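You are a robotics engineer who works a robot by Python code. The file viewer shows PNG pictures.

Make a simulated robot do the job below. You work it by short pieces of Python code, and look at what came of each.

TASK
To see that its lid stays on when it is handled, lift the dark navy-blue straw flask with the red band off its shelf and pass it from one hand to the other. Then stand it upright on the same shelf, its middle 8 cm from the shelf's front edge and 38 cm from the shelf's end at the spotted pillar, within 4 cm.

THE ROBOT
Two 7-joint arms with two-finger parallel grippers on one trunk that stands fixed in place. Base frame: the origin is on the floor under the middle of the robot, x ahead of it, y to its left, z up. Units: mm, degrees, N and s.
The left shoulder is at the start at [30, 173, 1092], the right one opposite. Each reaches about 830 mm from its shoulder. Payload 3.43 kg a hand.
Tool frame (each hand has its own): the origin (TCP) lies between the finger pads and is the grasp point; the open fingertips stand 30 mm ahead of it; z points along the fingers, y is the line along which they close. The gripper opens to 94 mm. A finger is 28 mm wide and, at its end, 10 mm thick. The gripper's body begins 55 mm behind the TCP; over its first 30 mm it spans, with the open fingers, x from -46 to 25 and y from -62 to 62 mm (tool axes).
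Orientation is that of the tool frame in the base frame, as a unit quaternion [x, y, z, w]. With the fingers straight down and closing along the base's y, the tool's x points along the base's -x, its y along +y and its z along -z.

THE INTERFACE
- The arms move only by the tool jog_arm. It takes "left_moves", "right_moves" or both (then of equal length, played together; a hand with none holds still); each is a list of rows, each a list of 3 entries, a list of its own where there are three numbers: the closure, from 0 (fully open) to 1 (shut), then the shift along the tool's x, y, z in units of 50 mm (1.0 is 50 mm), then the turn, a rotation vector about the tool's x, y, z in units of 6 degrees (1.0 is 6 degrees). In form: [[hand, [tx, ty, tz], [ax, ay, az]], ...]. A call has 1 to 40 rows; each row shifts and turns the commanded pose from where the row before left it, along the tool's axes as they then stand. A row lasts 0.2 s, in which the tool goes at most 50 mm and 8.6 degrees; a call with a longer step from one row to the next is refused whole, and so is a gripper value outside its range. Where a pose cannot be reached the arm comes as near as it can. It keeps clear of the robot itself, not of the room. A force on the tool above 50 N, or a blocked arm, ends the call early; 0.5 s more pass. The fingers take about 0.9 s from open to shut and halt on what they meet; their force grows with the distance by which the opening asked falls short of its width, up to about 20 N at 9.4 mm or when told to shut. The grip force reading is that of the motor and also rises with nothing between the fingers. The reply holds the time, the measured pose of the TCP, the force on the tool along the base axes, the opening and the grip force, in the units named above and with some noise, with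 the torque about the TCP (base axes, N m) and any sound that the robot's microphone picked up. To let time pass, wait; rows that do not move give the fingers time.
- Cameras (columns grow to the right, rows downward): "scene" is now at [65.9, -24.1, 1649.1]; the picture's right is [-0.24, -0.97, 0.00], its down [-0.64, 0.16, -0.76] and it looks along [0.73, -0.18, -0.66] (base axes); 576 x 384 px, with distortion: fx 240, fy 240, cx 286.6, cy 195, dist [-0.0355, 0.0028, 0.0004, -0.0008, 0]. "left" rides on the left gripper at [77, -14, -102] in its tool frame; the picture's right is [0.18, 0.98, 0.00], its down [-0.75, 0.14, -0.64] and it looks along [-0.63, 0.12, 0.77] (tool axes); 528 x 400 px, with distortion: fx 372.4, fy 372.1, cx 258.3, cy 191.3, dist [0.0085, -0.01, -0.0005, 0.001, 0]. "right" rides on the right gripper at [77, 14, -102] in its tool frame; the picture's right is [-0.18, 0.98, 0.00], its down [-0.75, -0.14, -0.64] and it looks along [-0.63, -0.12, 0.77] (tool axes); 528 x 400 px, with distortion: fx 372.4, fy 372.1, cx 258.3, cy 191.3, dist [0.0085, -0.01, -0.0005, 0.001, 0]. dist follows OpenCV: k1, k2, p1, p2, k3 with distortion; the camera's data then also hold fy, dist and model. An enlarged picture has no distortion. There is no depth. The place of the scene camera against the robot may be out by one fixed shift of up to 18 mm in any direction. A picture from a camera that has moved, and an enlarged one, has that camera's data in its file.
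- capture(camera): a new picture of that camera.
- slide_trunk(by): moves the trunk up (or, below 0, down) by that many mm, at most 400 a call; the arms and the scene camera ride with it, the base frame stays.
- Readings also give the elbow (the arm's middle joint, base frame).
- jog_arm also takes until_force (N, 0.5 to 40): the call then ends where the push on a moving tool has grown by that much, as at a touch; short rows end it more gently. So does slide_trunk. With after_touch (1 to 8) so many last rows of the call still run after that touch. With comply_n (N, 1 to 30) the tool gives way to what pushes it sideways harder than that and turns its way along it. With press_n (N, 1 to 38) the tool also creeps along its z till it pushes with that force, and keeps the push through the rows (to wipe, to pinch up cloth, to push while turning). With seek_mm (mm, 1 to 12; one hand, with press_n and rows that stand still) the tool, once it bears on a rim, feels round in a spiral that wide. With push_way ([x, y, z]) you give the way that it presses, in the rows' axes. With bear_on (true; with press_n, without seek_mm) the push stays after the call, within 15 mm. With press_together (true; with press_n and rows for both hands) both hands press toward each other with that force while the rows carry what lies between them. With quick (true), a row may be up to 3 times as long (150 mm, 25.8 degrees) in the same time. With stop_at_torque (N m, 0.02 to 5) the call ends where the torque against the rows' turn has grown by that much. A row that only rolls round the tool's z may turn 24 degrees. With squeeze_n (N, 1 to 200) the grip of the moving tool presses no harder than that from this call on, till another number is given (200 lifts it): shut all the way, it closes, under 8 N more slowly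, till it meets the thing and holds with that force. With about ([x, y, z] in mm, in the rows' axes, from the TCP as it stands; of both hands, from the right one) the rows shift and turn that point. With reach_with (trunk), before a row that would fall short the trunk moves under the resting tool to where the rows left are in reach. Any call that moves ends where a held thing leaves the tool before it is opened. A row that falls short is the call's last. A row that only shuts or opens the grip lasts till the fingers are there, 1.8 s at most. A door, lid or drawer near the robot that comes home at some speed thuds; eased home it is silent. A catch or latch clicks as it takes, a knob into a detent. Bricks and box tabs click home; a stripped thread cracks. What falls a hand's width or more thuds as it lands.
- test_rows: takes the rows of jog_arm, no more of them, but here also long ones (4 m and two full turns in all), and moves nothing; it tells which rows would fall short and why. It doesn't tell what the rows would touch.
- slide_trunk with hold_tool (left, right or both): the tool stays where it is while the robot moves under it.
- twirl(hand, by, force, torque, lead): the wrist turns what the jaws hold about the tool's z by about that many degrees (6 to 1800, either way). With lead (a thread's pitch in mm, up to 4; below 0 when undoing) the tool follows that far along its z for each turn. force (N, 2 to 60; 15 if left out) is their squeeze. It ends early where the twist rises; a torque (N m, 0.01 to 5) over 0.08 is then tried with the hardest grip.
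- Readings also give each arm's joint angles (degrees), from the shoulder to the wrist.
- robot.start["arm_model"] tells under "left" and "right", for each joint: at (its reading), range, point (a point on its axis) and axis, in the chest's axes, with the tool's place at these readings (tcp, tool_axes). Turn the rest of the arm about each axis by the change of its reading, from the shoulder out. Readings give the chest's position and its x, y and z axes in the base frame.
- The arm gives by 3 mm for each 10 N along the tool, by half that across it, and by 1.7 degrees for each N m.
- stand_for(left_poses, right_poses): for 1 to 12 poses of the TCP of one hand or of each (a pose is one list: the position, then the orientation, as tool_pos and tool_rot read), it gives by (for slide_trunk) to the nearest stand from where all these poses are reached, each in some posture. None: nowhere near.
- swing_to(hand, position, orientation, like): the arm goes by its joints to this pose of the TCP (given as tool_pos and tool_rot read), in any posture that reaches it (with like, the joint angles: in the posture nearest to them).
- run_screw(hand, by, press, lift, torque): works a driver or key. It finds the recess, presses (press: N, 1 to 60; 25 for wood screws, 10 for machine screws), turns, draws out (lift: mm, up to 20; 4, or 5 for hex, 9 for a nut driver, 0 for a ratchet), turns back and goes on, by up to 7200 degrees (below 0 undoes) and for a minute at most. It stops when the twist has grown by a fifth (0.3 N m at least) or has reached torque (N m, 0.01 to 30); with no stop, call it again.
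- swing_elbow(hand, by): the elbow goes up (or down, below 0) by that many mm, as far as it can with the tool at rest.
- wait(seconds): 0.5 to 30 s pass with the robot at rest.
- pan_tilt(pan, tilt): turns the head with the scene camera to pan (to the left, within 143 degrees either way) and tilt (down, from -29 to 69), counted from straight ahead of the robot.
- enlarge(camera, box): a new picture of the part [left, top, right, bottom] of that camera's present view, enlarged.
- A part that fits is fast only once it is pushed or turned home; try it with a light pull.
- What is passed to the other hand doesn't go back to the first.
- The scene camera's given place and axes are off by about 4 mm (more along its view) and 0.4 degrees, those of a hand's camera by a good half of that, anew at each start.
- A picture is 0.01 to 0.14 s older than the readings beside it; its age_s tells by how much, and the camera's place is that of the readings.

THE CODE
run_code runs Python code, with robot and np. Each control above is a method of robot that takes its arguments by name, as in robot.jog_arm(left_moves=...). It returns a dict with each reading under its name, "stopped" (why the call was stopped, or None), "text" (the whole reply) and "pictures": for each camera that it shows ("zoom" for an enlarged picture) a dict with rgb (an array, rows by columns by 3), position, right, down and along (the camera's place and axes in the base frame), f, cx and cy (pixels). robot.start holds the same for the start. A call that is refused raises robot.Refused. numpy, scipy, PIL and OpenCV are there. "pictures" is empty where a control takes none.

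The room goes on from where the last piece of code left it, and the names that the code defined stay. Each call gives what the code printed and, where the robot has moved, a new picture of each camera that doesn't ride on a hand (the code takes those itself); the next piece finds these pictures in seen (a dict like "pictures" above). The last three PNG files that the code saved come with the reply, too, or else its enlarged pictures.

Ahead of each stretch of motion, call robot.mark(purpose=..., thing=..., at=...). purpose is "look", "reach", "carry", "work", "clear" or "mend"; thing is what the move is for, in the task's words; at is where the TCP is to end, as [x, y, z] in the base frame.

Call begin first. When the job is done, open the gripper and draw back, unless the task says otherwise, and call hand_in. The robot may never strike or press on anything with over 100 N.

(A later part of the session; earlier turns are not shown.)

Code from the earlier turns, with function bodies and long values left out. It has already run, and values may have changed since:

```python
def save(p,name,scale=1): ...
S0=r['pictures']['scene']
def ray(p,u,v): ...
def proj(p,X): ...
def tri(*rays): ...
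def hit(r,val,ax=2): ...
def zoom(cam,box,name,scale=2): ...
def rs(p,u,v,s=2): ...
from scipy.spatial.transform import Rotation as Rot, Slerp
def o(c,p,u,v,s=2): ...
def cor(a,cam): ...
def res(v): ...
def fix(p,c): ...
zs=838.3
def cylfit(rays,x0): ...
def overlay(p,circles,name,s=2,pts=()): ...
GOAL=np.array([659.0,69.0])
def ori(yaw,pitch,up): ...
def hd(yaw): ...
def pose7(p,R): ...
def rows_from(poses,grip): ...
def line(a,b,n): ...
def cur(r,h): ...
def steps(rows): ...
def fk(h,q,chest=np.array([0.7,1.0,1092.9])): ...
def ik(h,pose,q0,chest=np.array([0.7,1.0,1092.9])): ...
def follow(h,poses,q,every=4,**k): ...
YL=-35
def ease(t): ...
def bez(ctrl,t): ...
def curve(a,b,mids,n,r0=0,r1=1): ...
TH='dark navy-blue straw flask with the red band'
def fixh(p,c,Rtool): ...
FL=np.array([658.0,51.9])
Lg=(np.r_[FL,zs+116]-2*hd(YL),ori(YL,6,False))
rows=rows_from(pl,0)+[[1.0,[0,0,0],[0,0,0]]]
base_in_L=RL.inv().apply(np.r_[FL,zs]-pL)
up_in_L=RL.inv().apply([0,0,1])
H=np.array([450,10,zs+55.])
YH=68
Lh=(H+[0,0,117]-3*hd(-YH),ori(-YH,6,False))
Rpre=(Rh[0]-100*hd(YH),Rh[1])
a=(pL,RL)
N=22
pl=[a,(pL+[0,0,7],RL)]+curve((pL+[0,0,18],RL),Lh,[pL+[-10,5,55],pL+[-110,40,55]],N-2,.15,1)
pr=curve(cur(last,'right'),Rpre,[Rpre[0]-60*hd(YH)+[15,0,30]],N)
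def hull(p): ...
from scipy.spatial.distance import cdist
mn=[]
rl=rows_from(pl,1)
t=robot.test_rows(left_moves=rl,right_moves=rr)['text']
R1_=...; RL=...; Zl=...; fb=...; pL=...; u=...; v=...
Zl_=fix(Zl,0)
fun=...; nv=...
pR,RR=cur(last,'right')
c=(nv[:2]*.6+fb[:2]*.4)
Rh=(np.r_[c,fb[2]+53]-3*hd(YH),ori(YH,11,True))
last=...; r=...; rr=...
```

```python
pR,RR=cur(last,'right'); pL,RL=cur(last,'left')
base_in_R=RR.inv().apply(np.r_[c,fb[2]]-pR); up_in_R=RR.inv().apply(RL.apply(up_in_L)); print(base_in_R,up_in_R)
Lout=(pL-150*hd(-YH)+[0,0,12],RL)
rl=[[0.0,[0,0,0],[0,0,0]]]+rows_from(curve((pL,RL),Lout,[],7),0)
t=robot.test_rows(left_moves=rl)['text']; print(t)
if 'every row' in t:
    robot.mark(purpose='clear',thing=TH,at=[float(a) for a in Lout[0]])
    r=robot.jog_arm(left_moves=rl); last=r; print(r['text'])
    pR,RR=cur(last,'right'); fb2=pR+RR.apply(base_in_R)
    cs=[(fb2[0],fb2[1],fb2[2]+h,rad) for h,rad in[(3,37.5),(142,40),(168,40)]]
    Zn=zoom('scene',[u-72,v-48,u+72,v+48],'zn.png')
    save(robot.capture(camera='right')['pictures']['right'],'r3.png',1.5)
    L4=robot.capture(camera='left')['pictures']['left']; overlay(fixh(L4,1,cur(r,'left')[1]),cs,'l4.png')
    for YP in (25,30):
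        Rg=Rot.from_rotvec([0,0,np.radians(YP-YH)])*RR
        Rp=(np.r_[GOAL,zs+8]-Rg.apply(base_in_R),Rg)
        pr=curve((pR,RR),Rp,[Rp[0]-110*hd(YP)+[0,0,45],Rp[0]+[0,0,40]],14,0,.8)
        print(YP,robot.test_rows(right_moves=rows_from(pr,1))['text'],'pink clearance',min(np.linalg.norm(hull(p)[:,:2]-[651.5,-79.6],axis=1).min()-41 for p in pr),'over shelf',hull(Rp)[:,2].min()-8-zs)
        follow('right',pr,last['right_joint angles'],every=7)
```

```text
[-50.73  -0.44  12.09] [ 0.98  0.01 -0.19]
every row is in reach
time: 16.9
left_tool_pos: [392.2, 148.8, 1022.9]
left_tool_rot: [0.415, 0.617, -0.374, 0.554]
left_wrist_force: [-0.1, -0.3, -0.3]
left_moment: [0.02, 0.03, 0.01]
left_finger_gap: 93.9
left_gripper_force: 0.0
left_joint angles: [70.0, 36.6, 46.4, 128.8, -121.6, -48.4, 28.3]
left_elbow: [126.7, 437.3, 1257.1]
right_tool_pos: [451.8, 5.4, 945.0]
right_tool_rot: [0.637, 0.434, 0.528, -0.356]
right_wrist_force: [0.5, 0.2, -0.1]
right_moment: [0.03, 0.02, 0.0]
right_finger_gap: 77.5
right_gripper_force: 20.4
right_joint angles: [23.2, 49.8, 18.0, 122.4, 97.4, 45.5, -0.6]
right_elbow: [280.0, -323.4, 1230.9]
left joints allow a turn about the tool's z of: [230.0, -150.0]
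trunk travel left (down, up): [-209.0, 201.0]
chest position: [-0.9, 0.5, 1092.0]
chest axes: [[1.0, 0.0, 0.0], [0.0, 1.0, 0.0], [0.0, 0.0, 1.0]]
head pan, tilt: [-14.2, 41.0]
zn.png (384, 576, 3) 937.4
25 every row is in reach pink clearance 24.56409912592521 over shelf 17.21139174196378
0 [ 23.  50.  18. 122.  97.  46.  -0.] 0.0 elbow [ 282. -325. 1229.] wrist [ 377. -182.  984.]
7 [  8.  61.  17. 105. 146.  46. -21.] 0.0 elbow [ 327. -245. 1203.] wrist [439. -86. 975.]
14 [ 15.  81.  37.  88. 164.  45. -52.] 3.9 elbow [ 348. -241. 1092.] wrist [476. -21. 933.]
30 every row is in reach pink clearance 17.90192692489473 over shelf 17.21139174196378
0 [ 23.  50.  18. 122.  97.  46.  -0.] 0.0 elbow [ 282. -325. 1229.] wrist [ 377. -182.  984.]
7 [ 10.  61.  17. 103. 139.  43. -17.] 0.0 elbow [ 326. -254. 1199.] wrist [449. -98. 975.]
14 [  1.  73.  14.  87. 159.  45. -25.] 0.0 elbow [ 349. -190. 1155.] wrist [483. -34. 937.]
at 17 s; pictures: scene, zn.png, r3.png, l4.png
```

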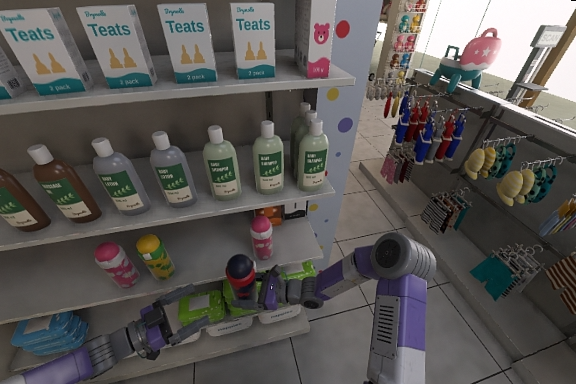

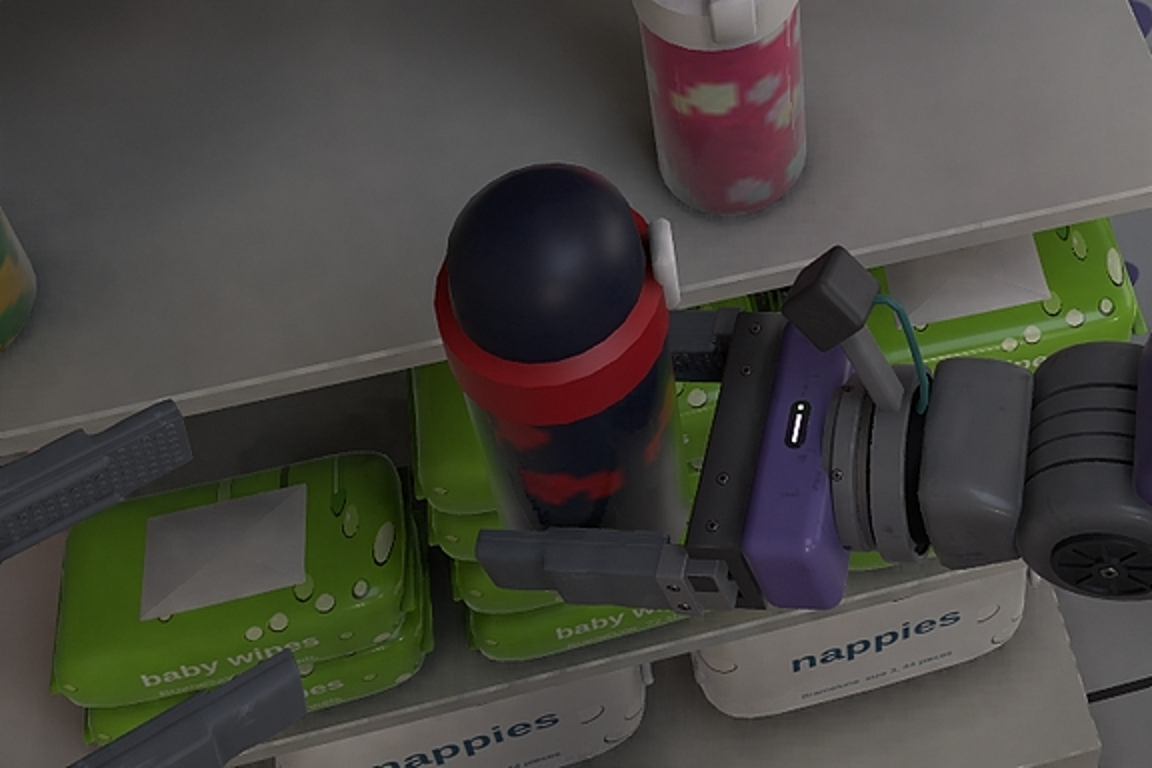

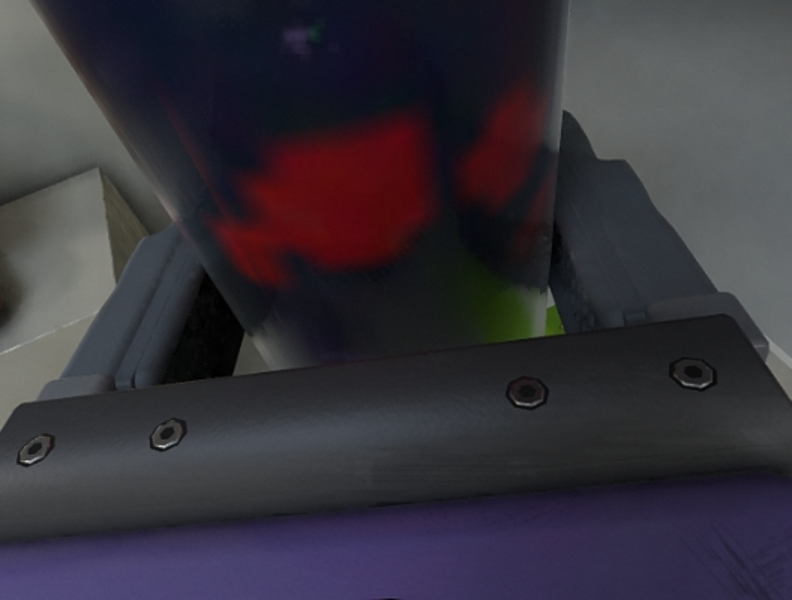

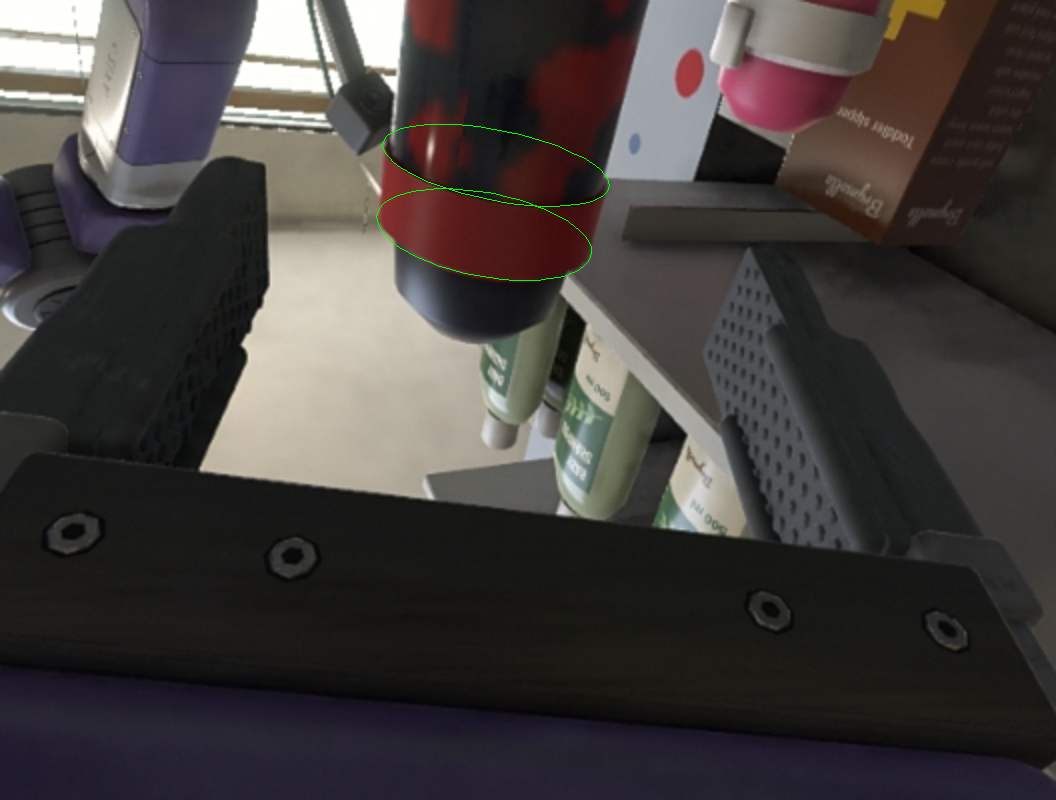

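```python
YP=28
Rg=Rot.from_rotvec([0,0,np.radians(YP-YH)])*RR
Rp=(np.r_[GOAL,zs+7]-Rg.apply(base_in_R),Rg)
pr=curve((pR,RR),Rp,[Rp[0]-110*hd(12)+[0,0,45],Rp[0]+[0,0,40]],15,0,.8)
rr=rows_from(pr,1); t=robot.test_rows(right_moves=rr)['text']
pc=min(np.linalg.norm(hull(p)[:,:2]-[651.5,-79.6],axis=1).min()-41 for p in pr)
lc=min(min(cdist(hull(p),hull(cur(last,'left'))).min(),np.linalg.norm(hull(cur(last,'left'))[:,:2]-p[0][:2],axis=1).min()-45) for p in pr)
print(steps(rr),t,pc,lc)
if 'every row' in t and pc>15 and lc>20:
    robot.mark(purpose='carry',thing=TH,at=[float(a) for a in Rp[0]-[0,0,7]])
    r=robot.jog_arm(right_moves=rr); last=r
    pR,RR=cur(r,'right'); print(r['stopped'],pR+RR.apply(base_in_R),RR.apply(up_in_R),r['right_wrist_force'],r['right_joint angles'])
    if not r['stopped'] and np.linalg.norm(pR-Rp[0])<5:
        r=robot.jog_arm(right_moves=rows_from(line((pR,RR),(pR-[0,0,13],RR),7),1),until_force=2.5); last=r; print(r['text'])
        pR,RR=cur(r,'right'); print(pR+RR.apply(base_in_R),RR.apply(up_in_R))
    Zo=zoom('scene',[160,205,304,301],'zo.png')
    save(robot.capture(camera='right')['pictures']['right'],'r4.png',1.5)
```

```text
(np.float64(23.7), np.float64(4.31)) every row is in reach 24.391071972347078 80.07087559003133
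None [657.84  65.5  846.28] [ 0.01 -0.    1.  ] [-0.2, -0.4, -0.3] [33.4, 105.2, 72.4, 88.0, -5.3, -34.6, 72.9]
time: 24.6
left_tool_pos: [392.5, 148.6, 1022.8]
left_tool_rot: [0.416, 0.616, -0.375, 0.554]
left_wrist_force: [-0.4, -0.6, 0.7]
left_moment: [-0.02, 0.02, 0.01]
left_finger_gap: 93.9
left_gripper_force: 0.1
left_joint angles: [69.8, 36.7, 46.3, 128.7, -121.7, -48.4, 28.3]
left_elbow: [126.7, 437.3, 1257.1]
right_tool_pos: [655.9, 65.8, 889.7]
right_tool_rot: [0.749, 0.19, 0.617, -0.151]
right_wrist_force: [-0.1, 0.2, 0.4]
right_moment: [-0.03, -0.03, 0.02]
right_finger_gap: 77.5
right_gripper_force: 20.2
right_joint angles: [33.1, 104.7, 70.3, 87.2, -8.3, -34.1, 77.0]
right_elbow: [304.9, -273.1, 955.5]
right joints allow a turn about the tool's z of: [120.0, -360.0]
trunk travel left (down, up): [-209.0, 201.0]
chest position: [-0.9, 0.5, 1092.3]
chest axes: [[1.0, 0.0, 0.0], [0.0, 1.0, 0.0], [0.0, 0.0, 1.0]]
head pan, tilt: [-14.2, 41.0]
stopped in row 7 (right hand): the force on the tool changed by as much as was asked; the commanded pose now lies on the row's line, as far along as the tool got
[657.7   66.77 837.59] [ 0. -0.  1.]
zo.png (384, 576, 3) 944.2
at 25 s; pictures: scene, zo.png, r4.png
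```

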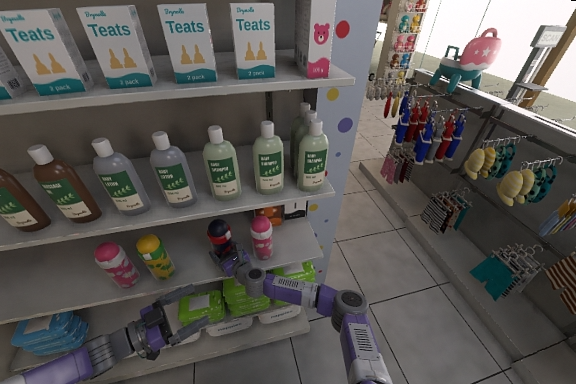

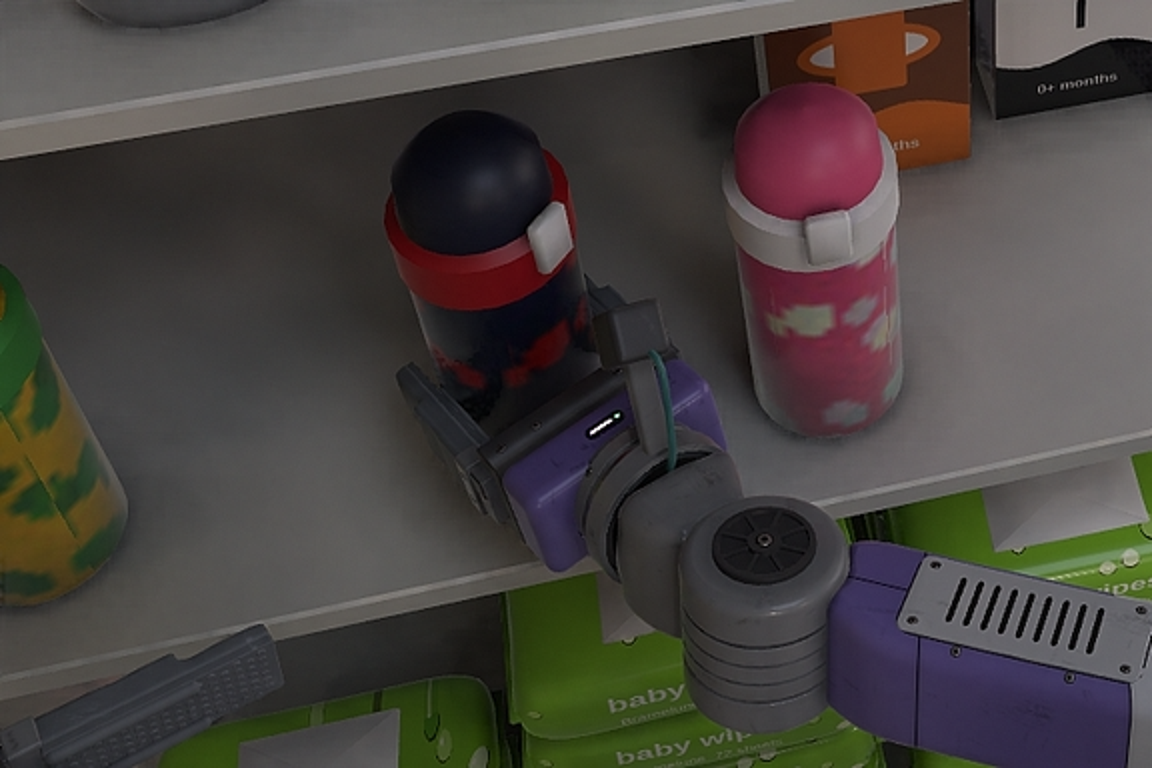

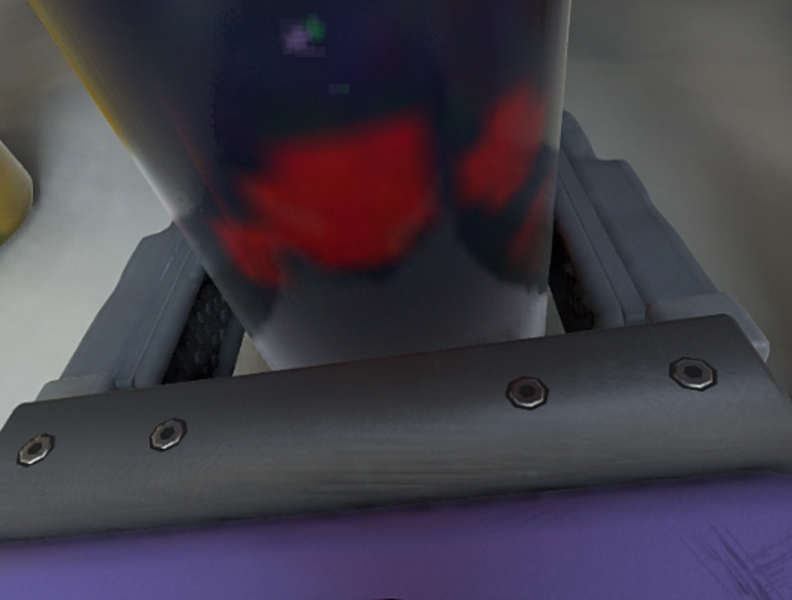

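```python
Rout=(pR+RR.apply([0,0,-185]),RR)
rr=[[0.0,[0,0,0],[0,0,0]]]+rows_from(curve((pR,RR),Rout,[],10),0)
t=robot.test_rows(right_moves=rr)['text']; print(t)
if 'every row' in t:
    robot.mark(purpose='clear',thing=TH,at=[float(a) for a in Rout[0]])
    r=robot.jog_arm(right_moves=rr); last=r; print(r['text'])
    Zp=zoom('scene',[160,205,304,301],'zp.png')
    Zq=zoom('scene',[85,165,335,331],'zq.png')
    R5=robot.capture(camera='right')['pictures']['right']; R5_=fixh(R5,2,cur(r,'right')[1]); overlay(R5_,[(GOAL[0],GOAL[1],zs+3,37.5)],'r5.png')
```

```text
every row is in reach
time: 27.6
left_tool_pos: [392.5, 148.6, 1022.8]
left_tool_rot: [0.415, 0.617, -0.374, 0.554]
left_wrist_force: [0.1, -0.3, 0.4]
left_moment: [0.02, 0.02, 0.0]
left_finger_gap: 93.9
left_gripper_force: 0.0
left_joint angles: [69.8, 36.7, 46.3, 128.7, -121.7, -48.4, 28.3]
left_elbow: [126.7, 437.3, 1257.1]
right_tool_pos: [495.4, -18.7, 924.7]
right_tool_rot: [0.748, 0.189, 0.618, -0.15]
right_wrist_force: [-0.1, -0.3, 0.2]
right_moment: [0.0, -0.02, 0.02]
right_finger_gap: 94.2
right_gripper_force: 0.1
right_joint angles: [59.0, 96.5, 64.0, 131.4, -8.8, -51.5, 73.9]
right_elbow: [221.3, -397.6, 953.9]
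right joints allow a turn about the tool's z of: [130.0, -360.0]
trunk travel left (down, up): [-209.0, 201.0]
chest position: [-1.0, 0.5, 1092.3]
chest axes: [[1.0, 0.0, 0.0001], [0.0, 1.0, 0.0], [-0.0001, 0.0, 1.0]]
head pan, tilt: [-14.2, 41.0]
zp.png (384, 576, 3) 944.2
zq.png (384, 576, 3) 536.8
at 28 s; pictures: scene, zp.png, zq.png, r5.png
```

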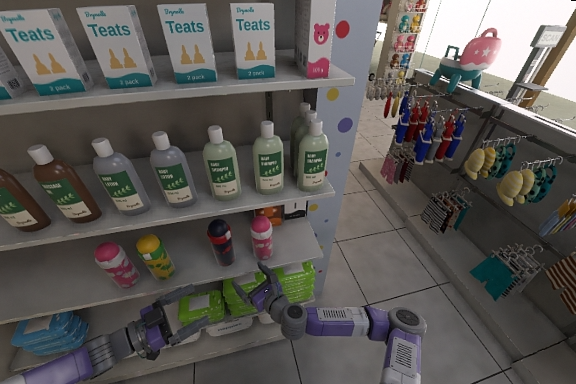

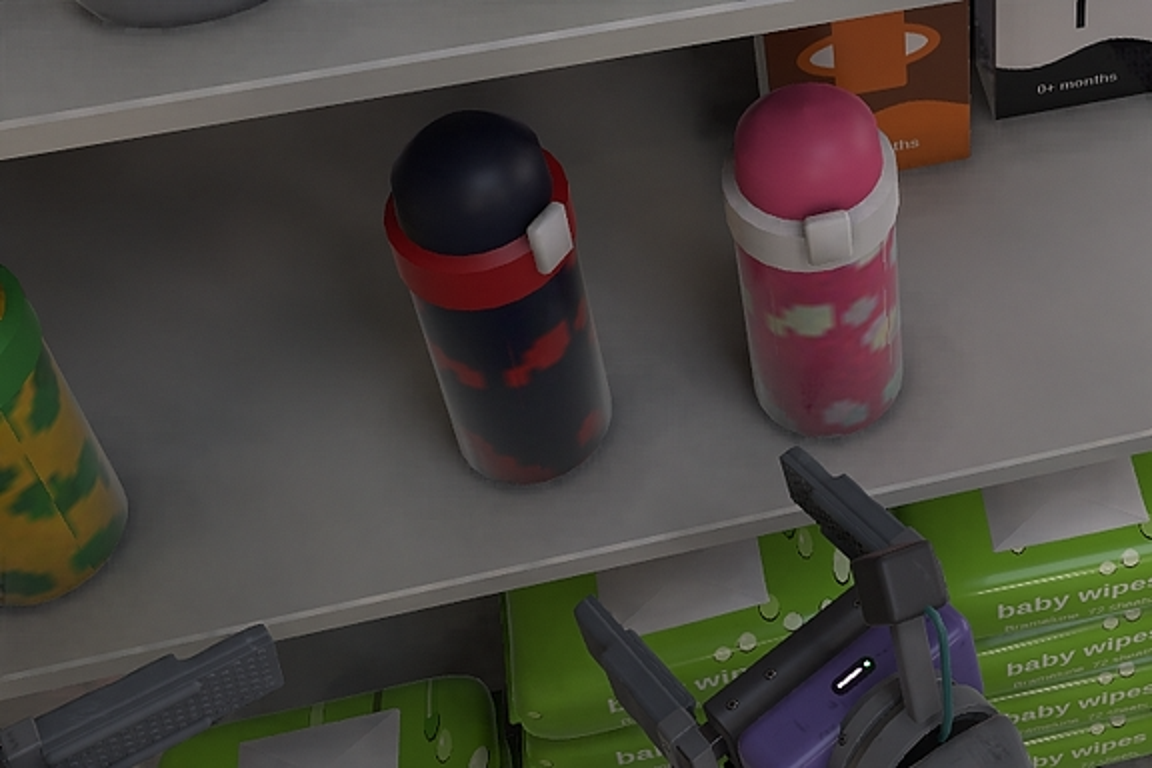

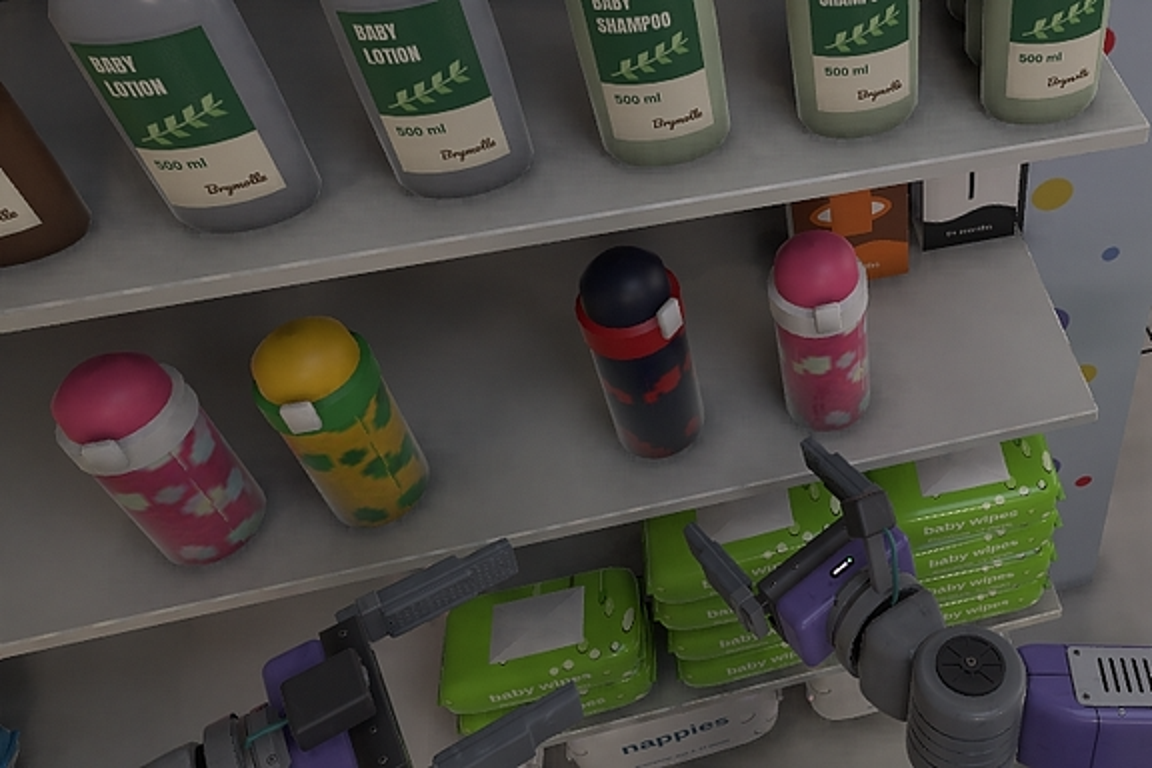

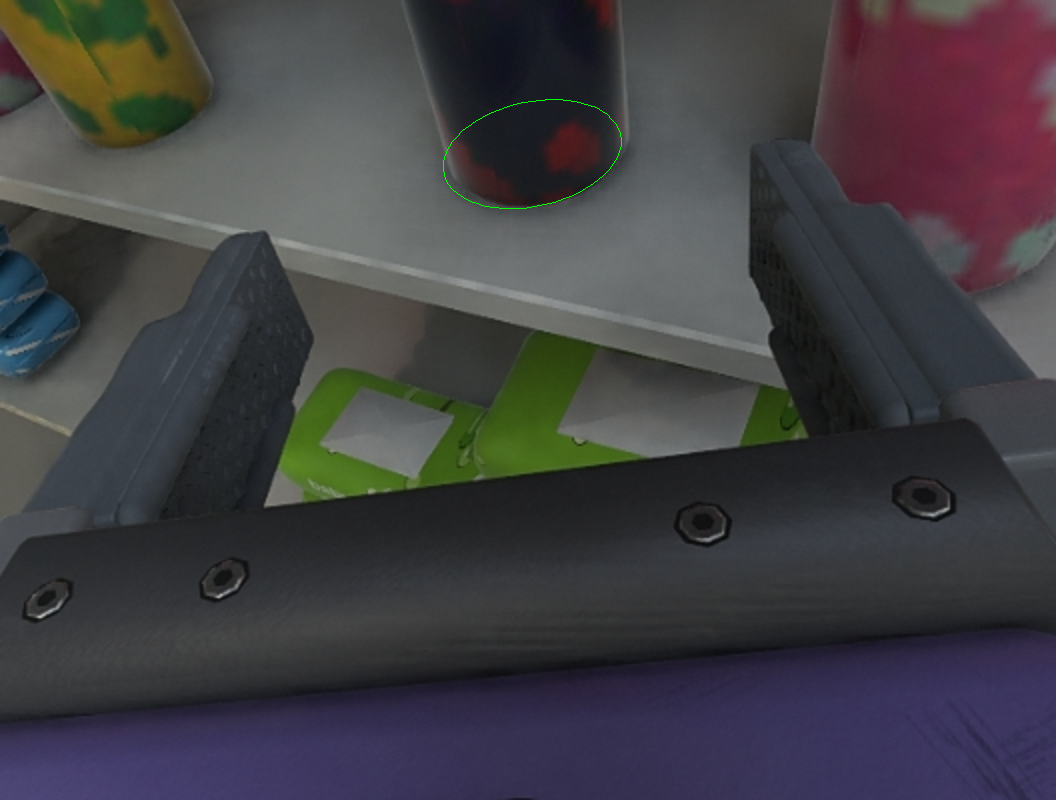

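```python
Zp_=fix(Zp,0); Zq_=fix(Zq,0)
nv,fun=cylfit([rs(Zp_,411,294),rs(Zp_,459,447),rs(Zp_,577,255),rs(Zp_,611,410),rs(R5_,403,2),rs(R5_,447,168),rs(R5_,622,2),rs(R5_,629,135)],[659,69,37]); print(nv,fun)
cn=hit(rs(Zq_,1098,409),zs); ed=hit(rs(Zp_,550,566),zs)
print('from front edge',nv[0]-ed[0],'from end',nv[1]-cn[1])
```

```text
[663.05  67.88  37.94] [-0.55 -0.06 -0.27 -0.69 -0.37  1.    0.7   0.22]
from front edge 86.17531800474637 from end 378.70551818133174
at 28 s; pictures: none, as the robot has not moved
```

Request:
hand_in()

```text
Handed in.
```

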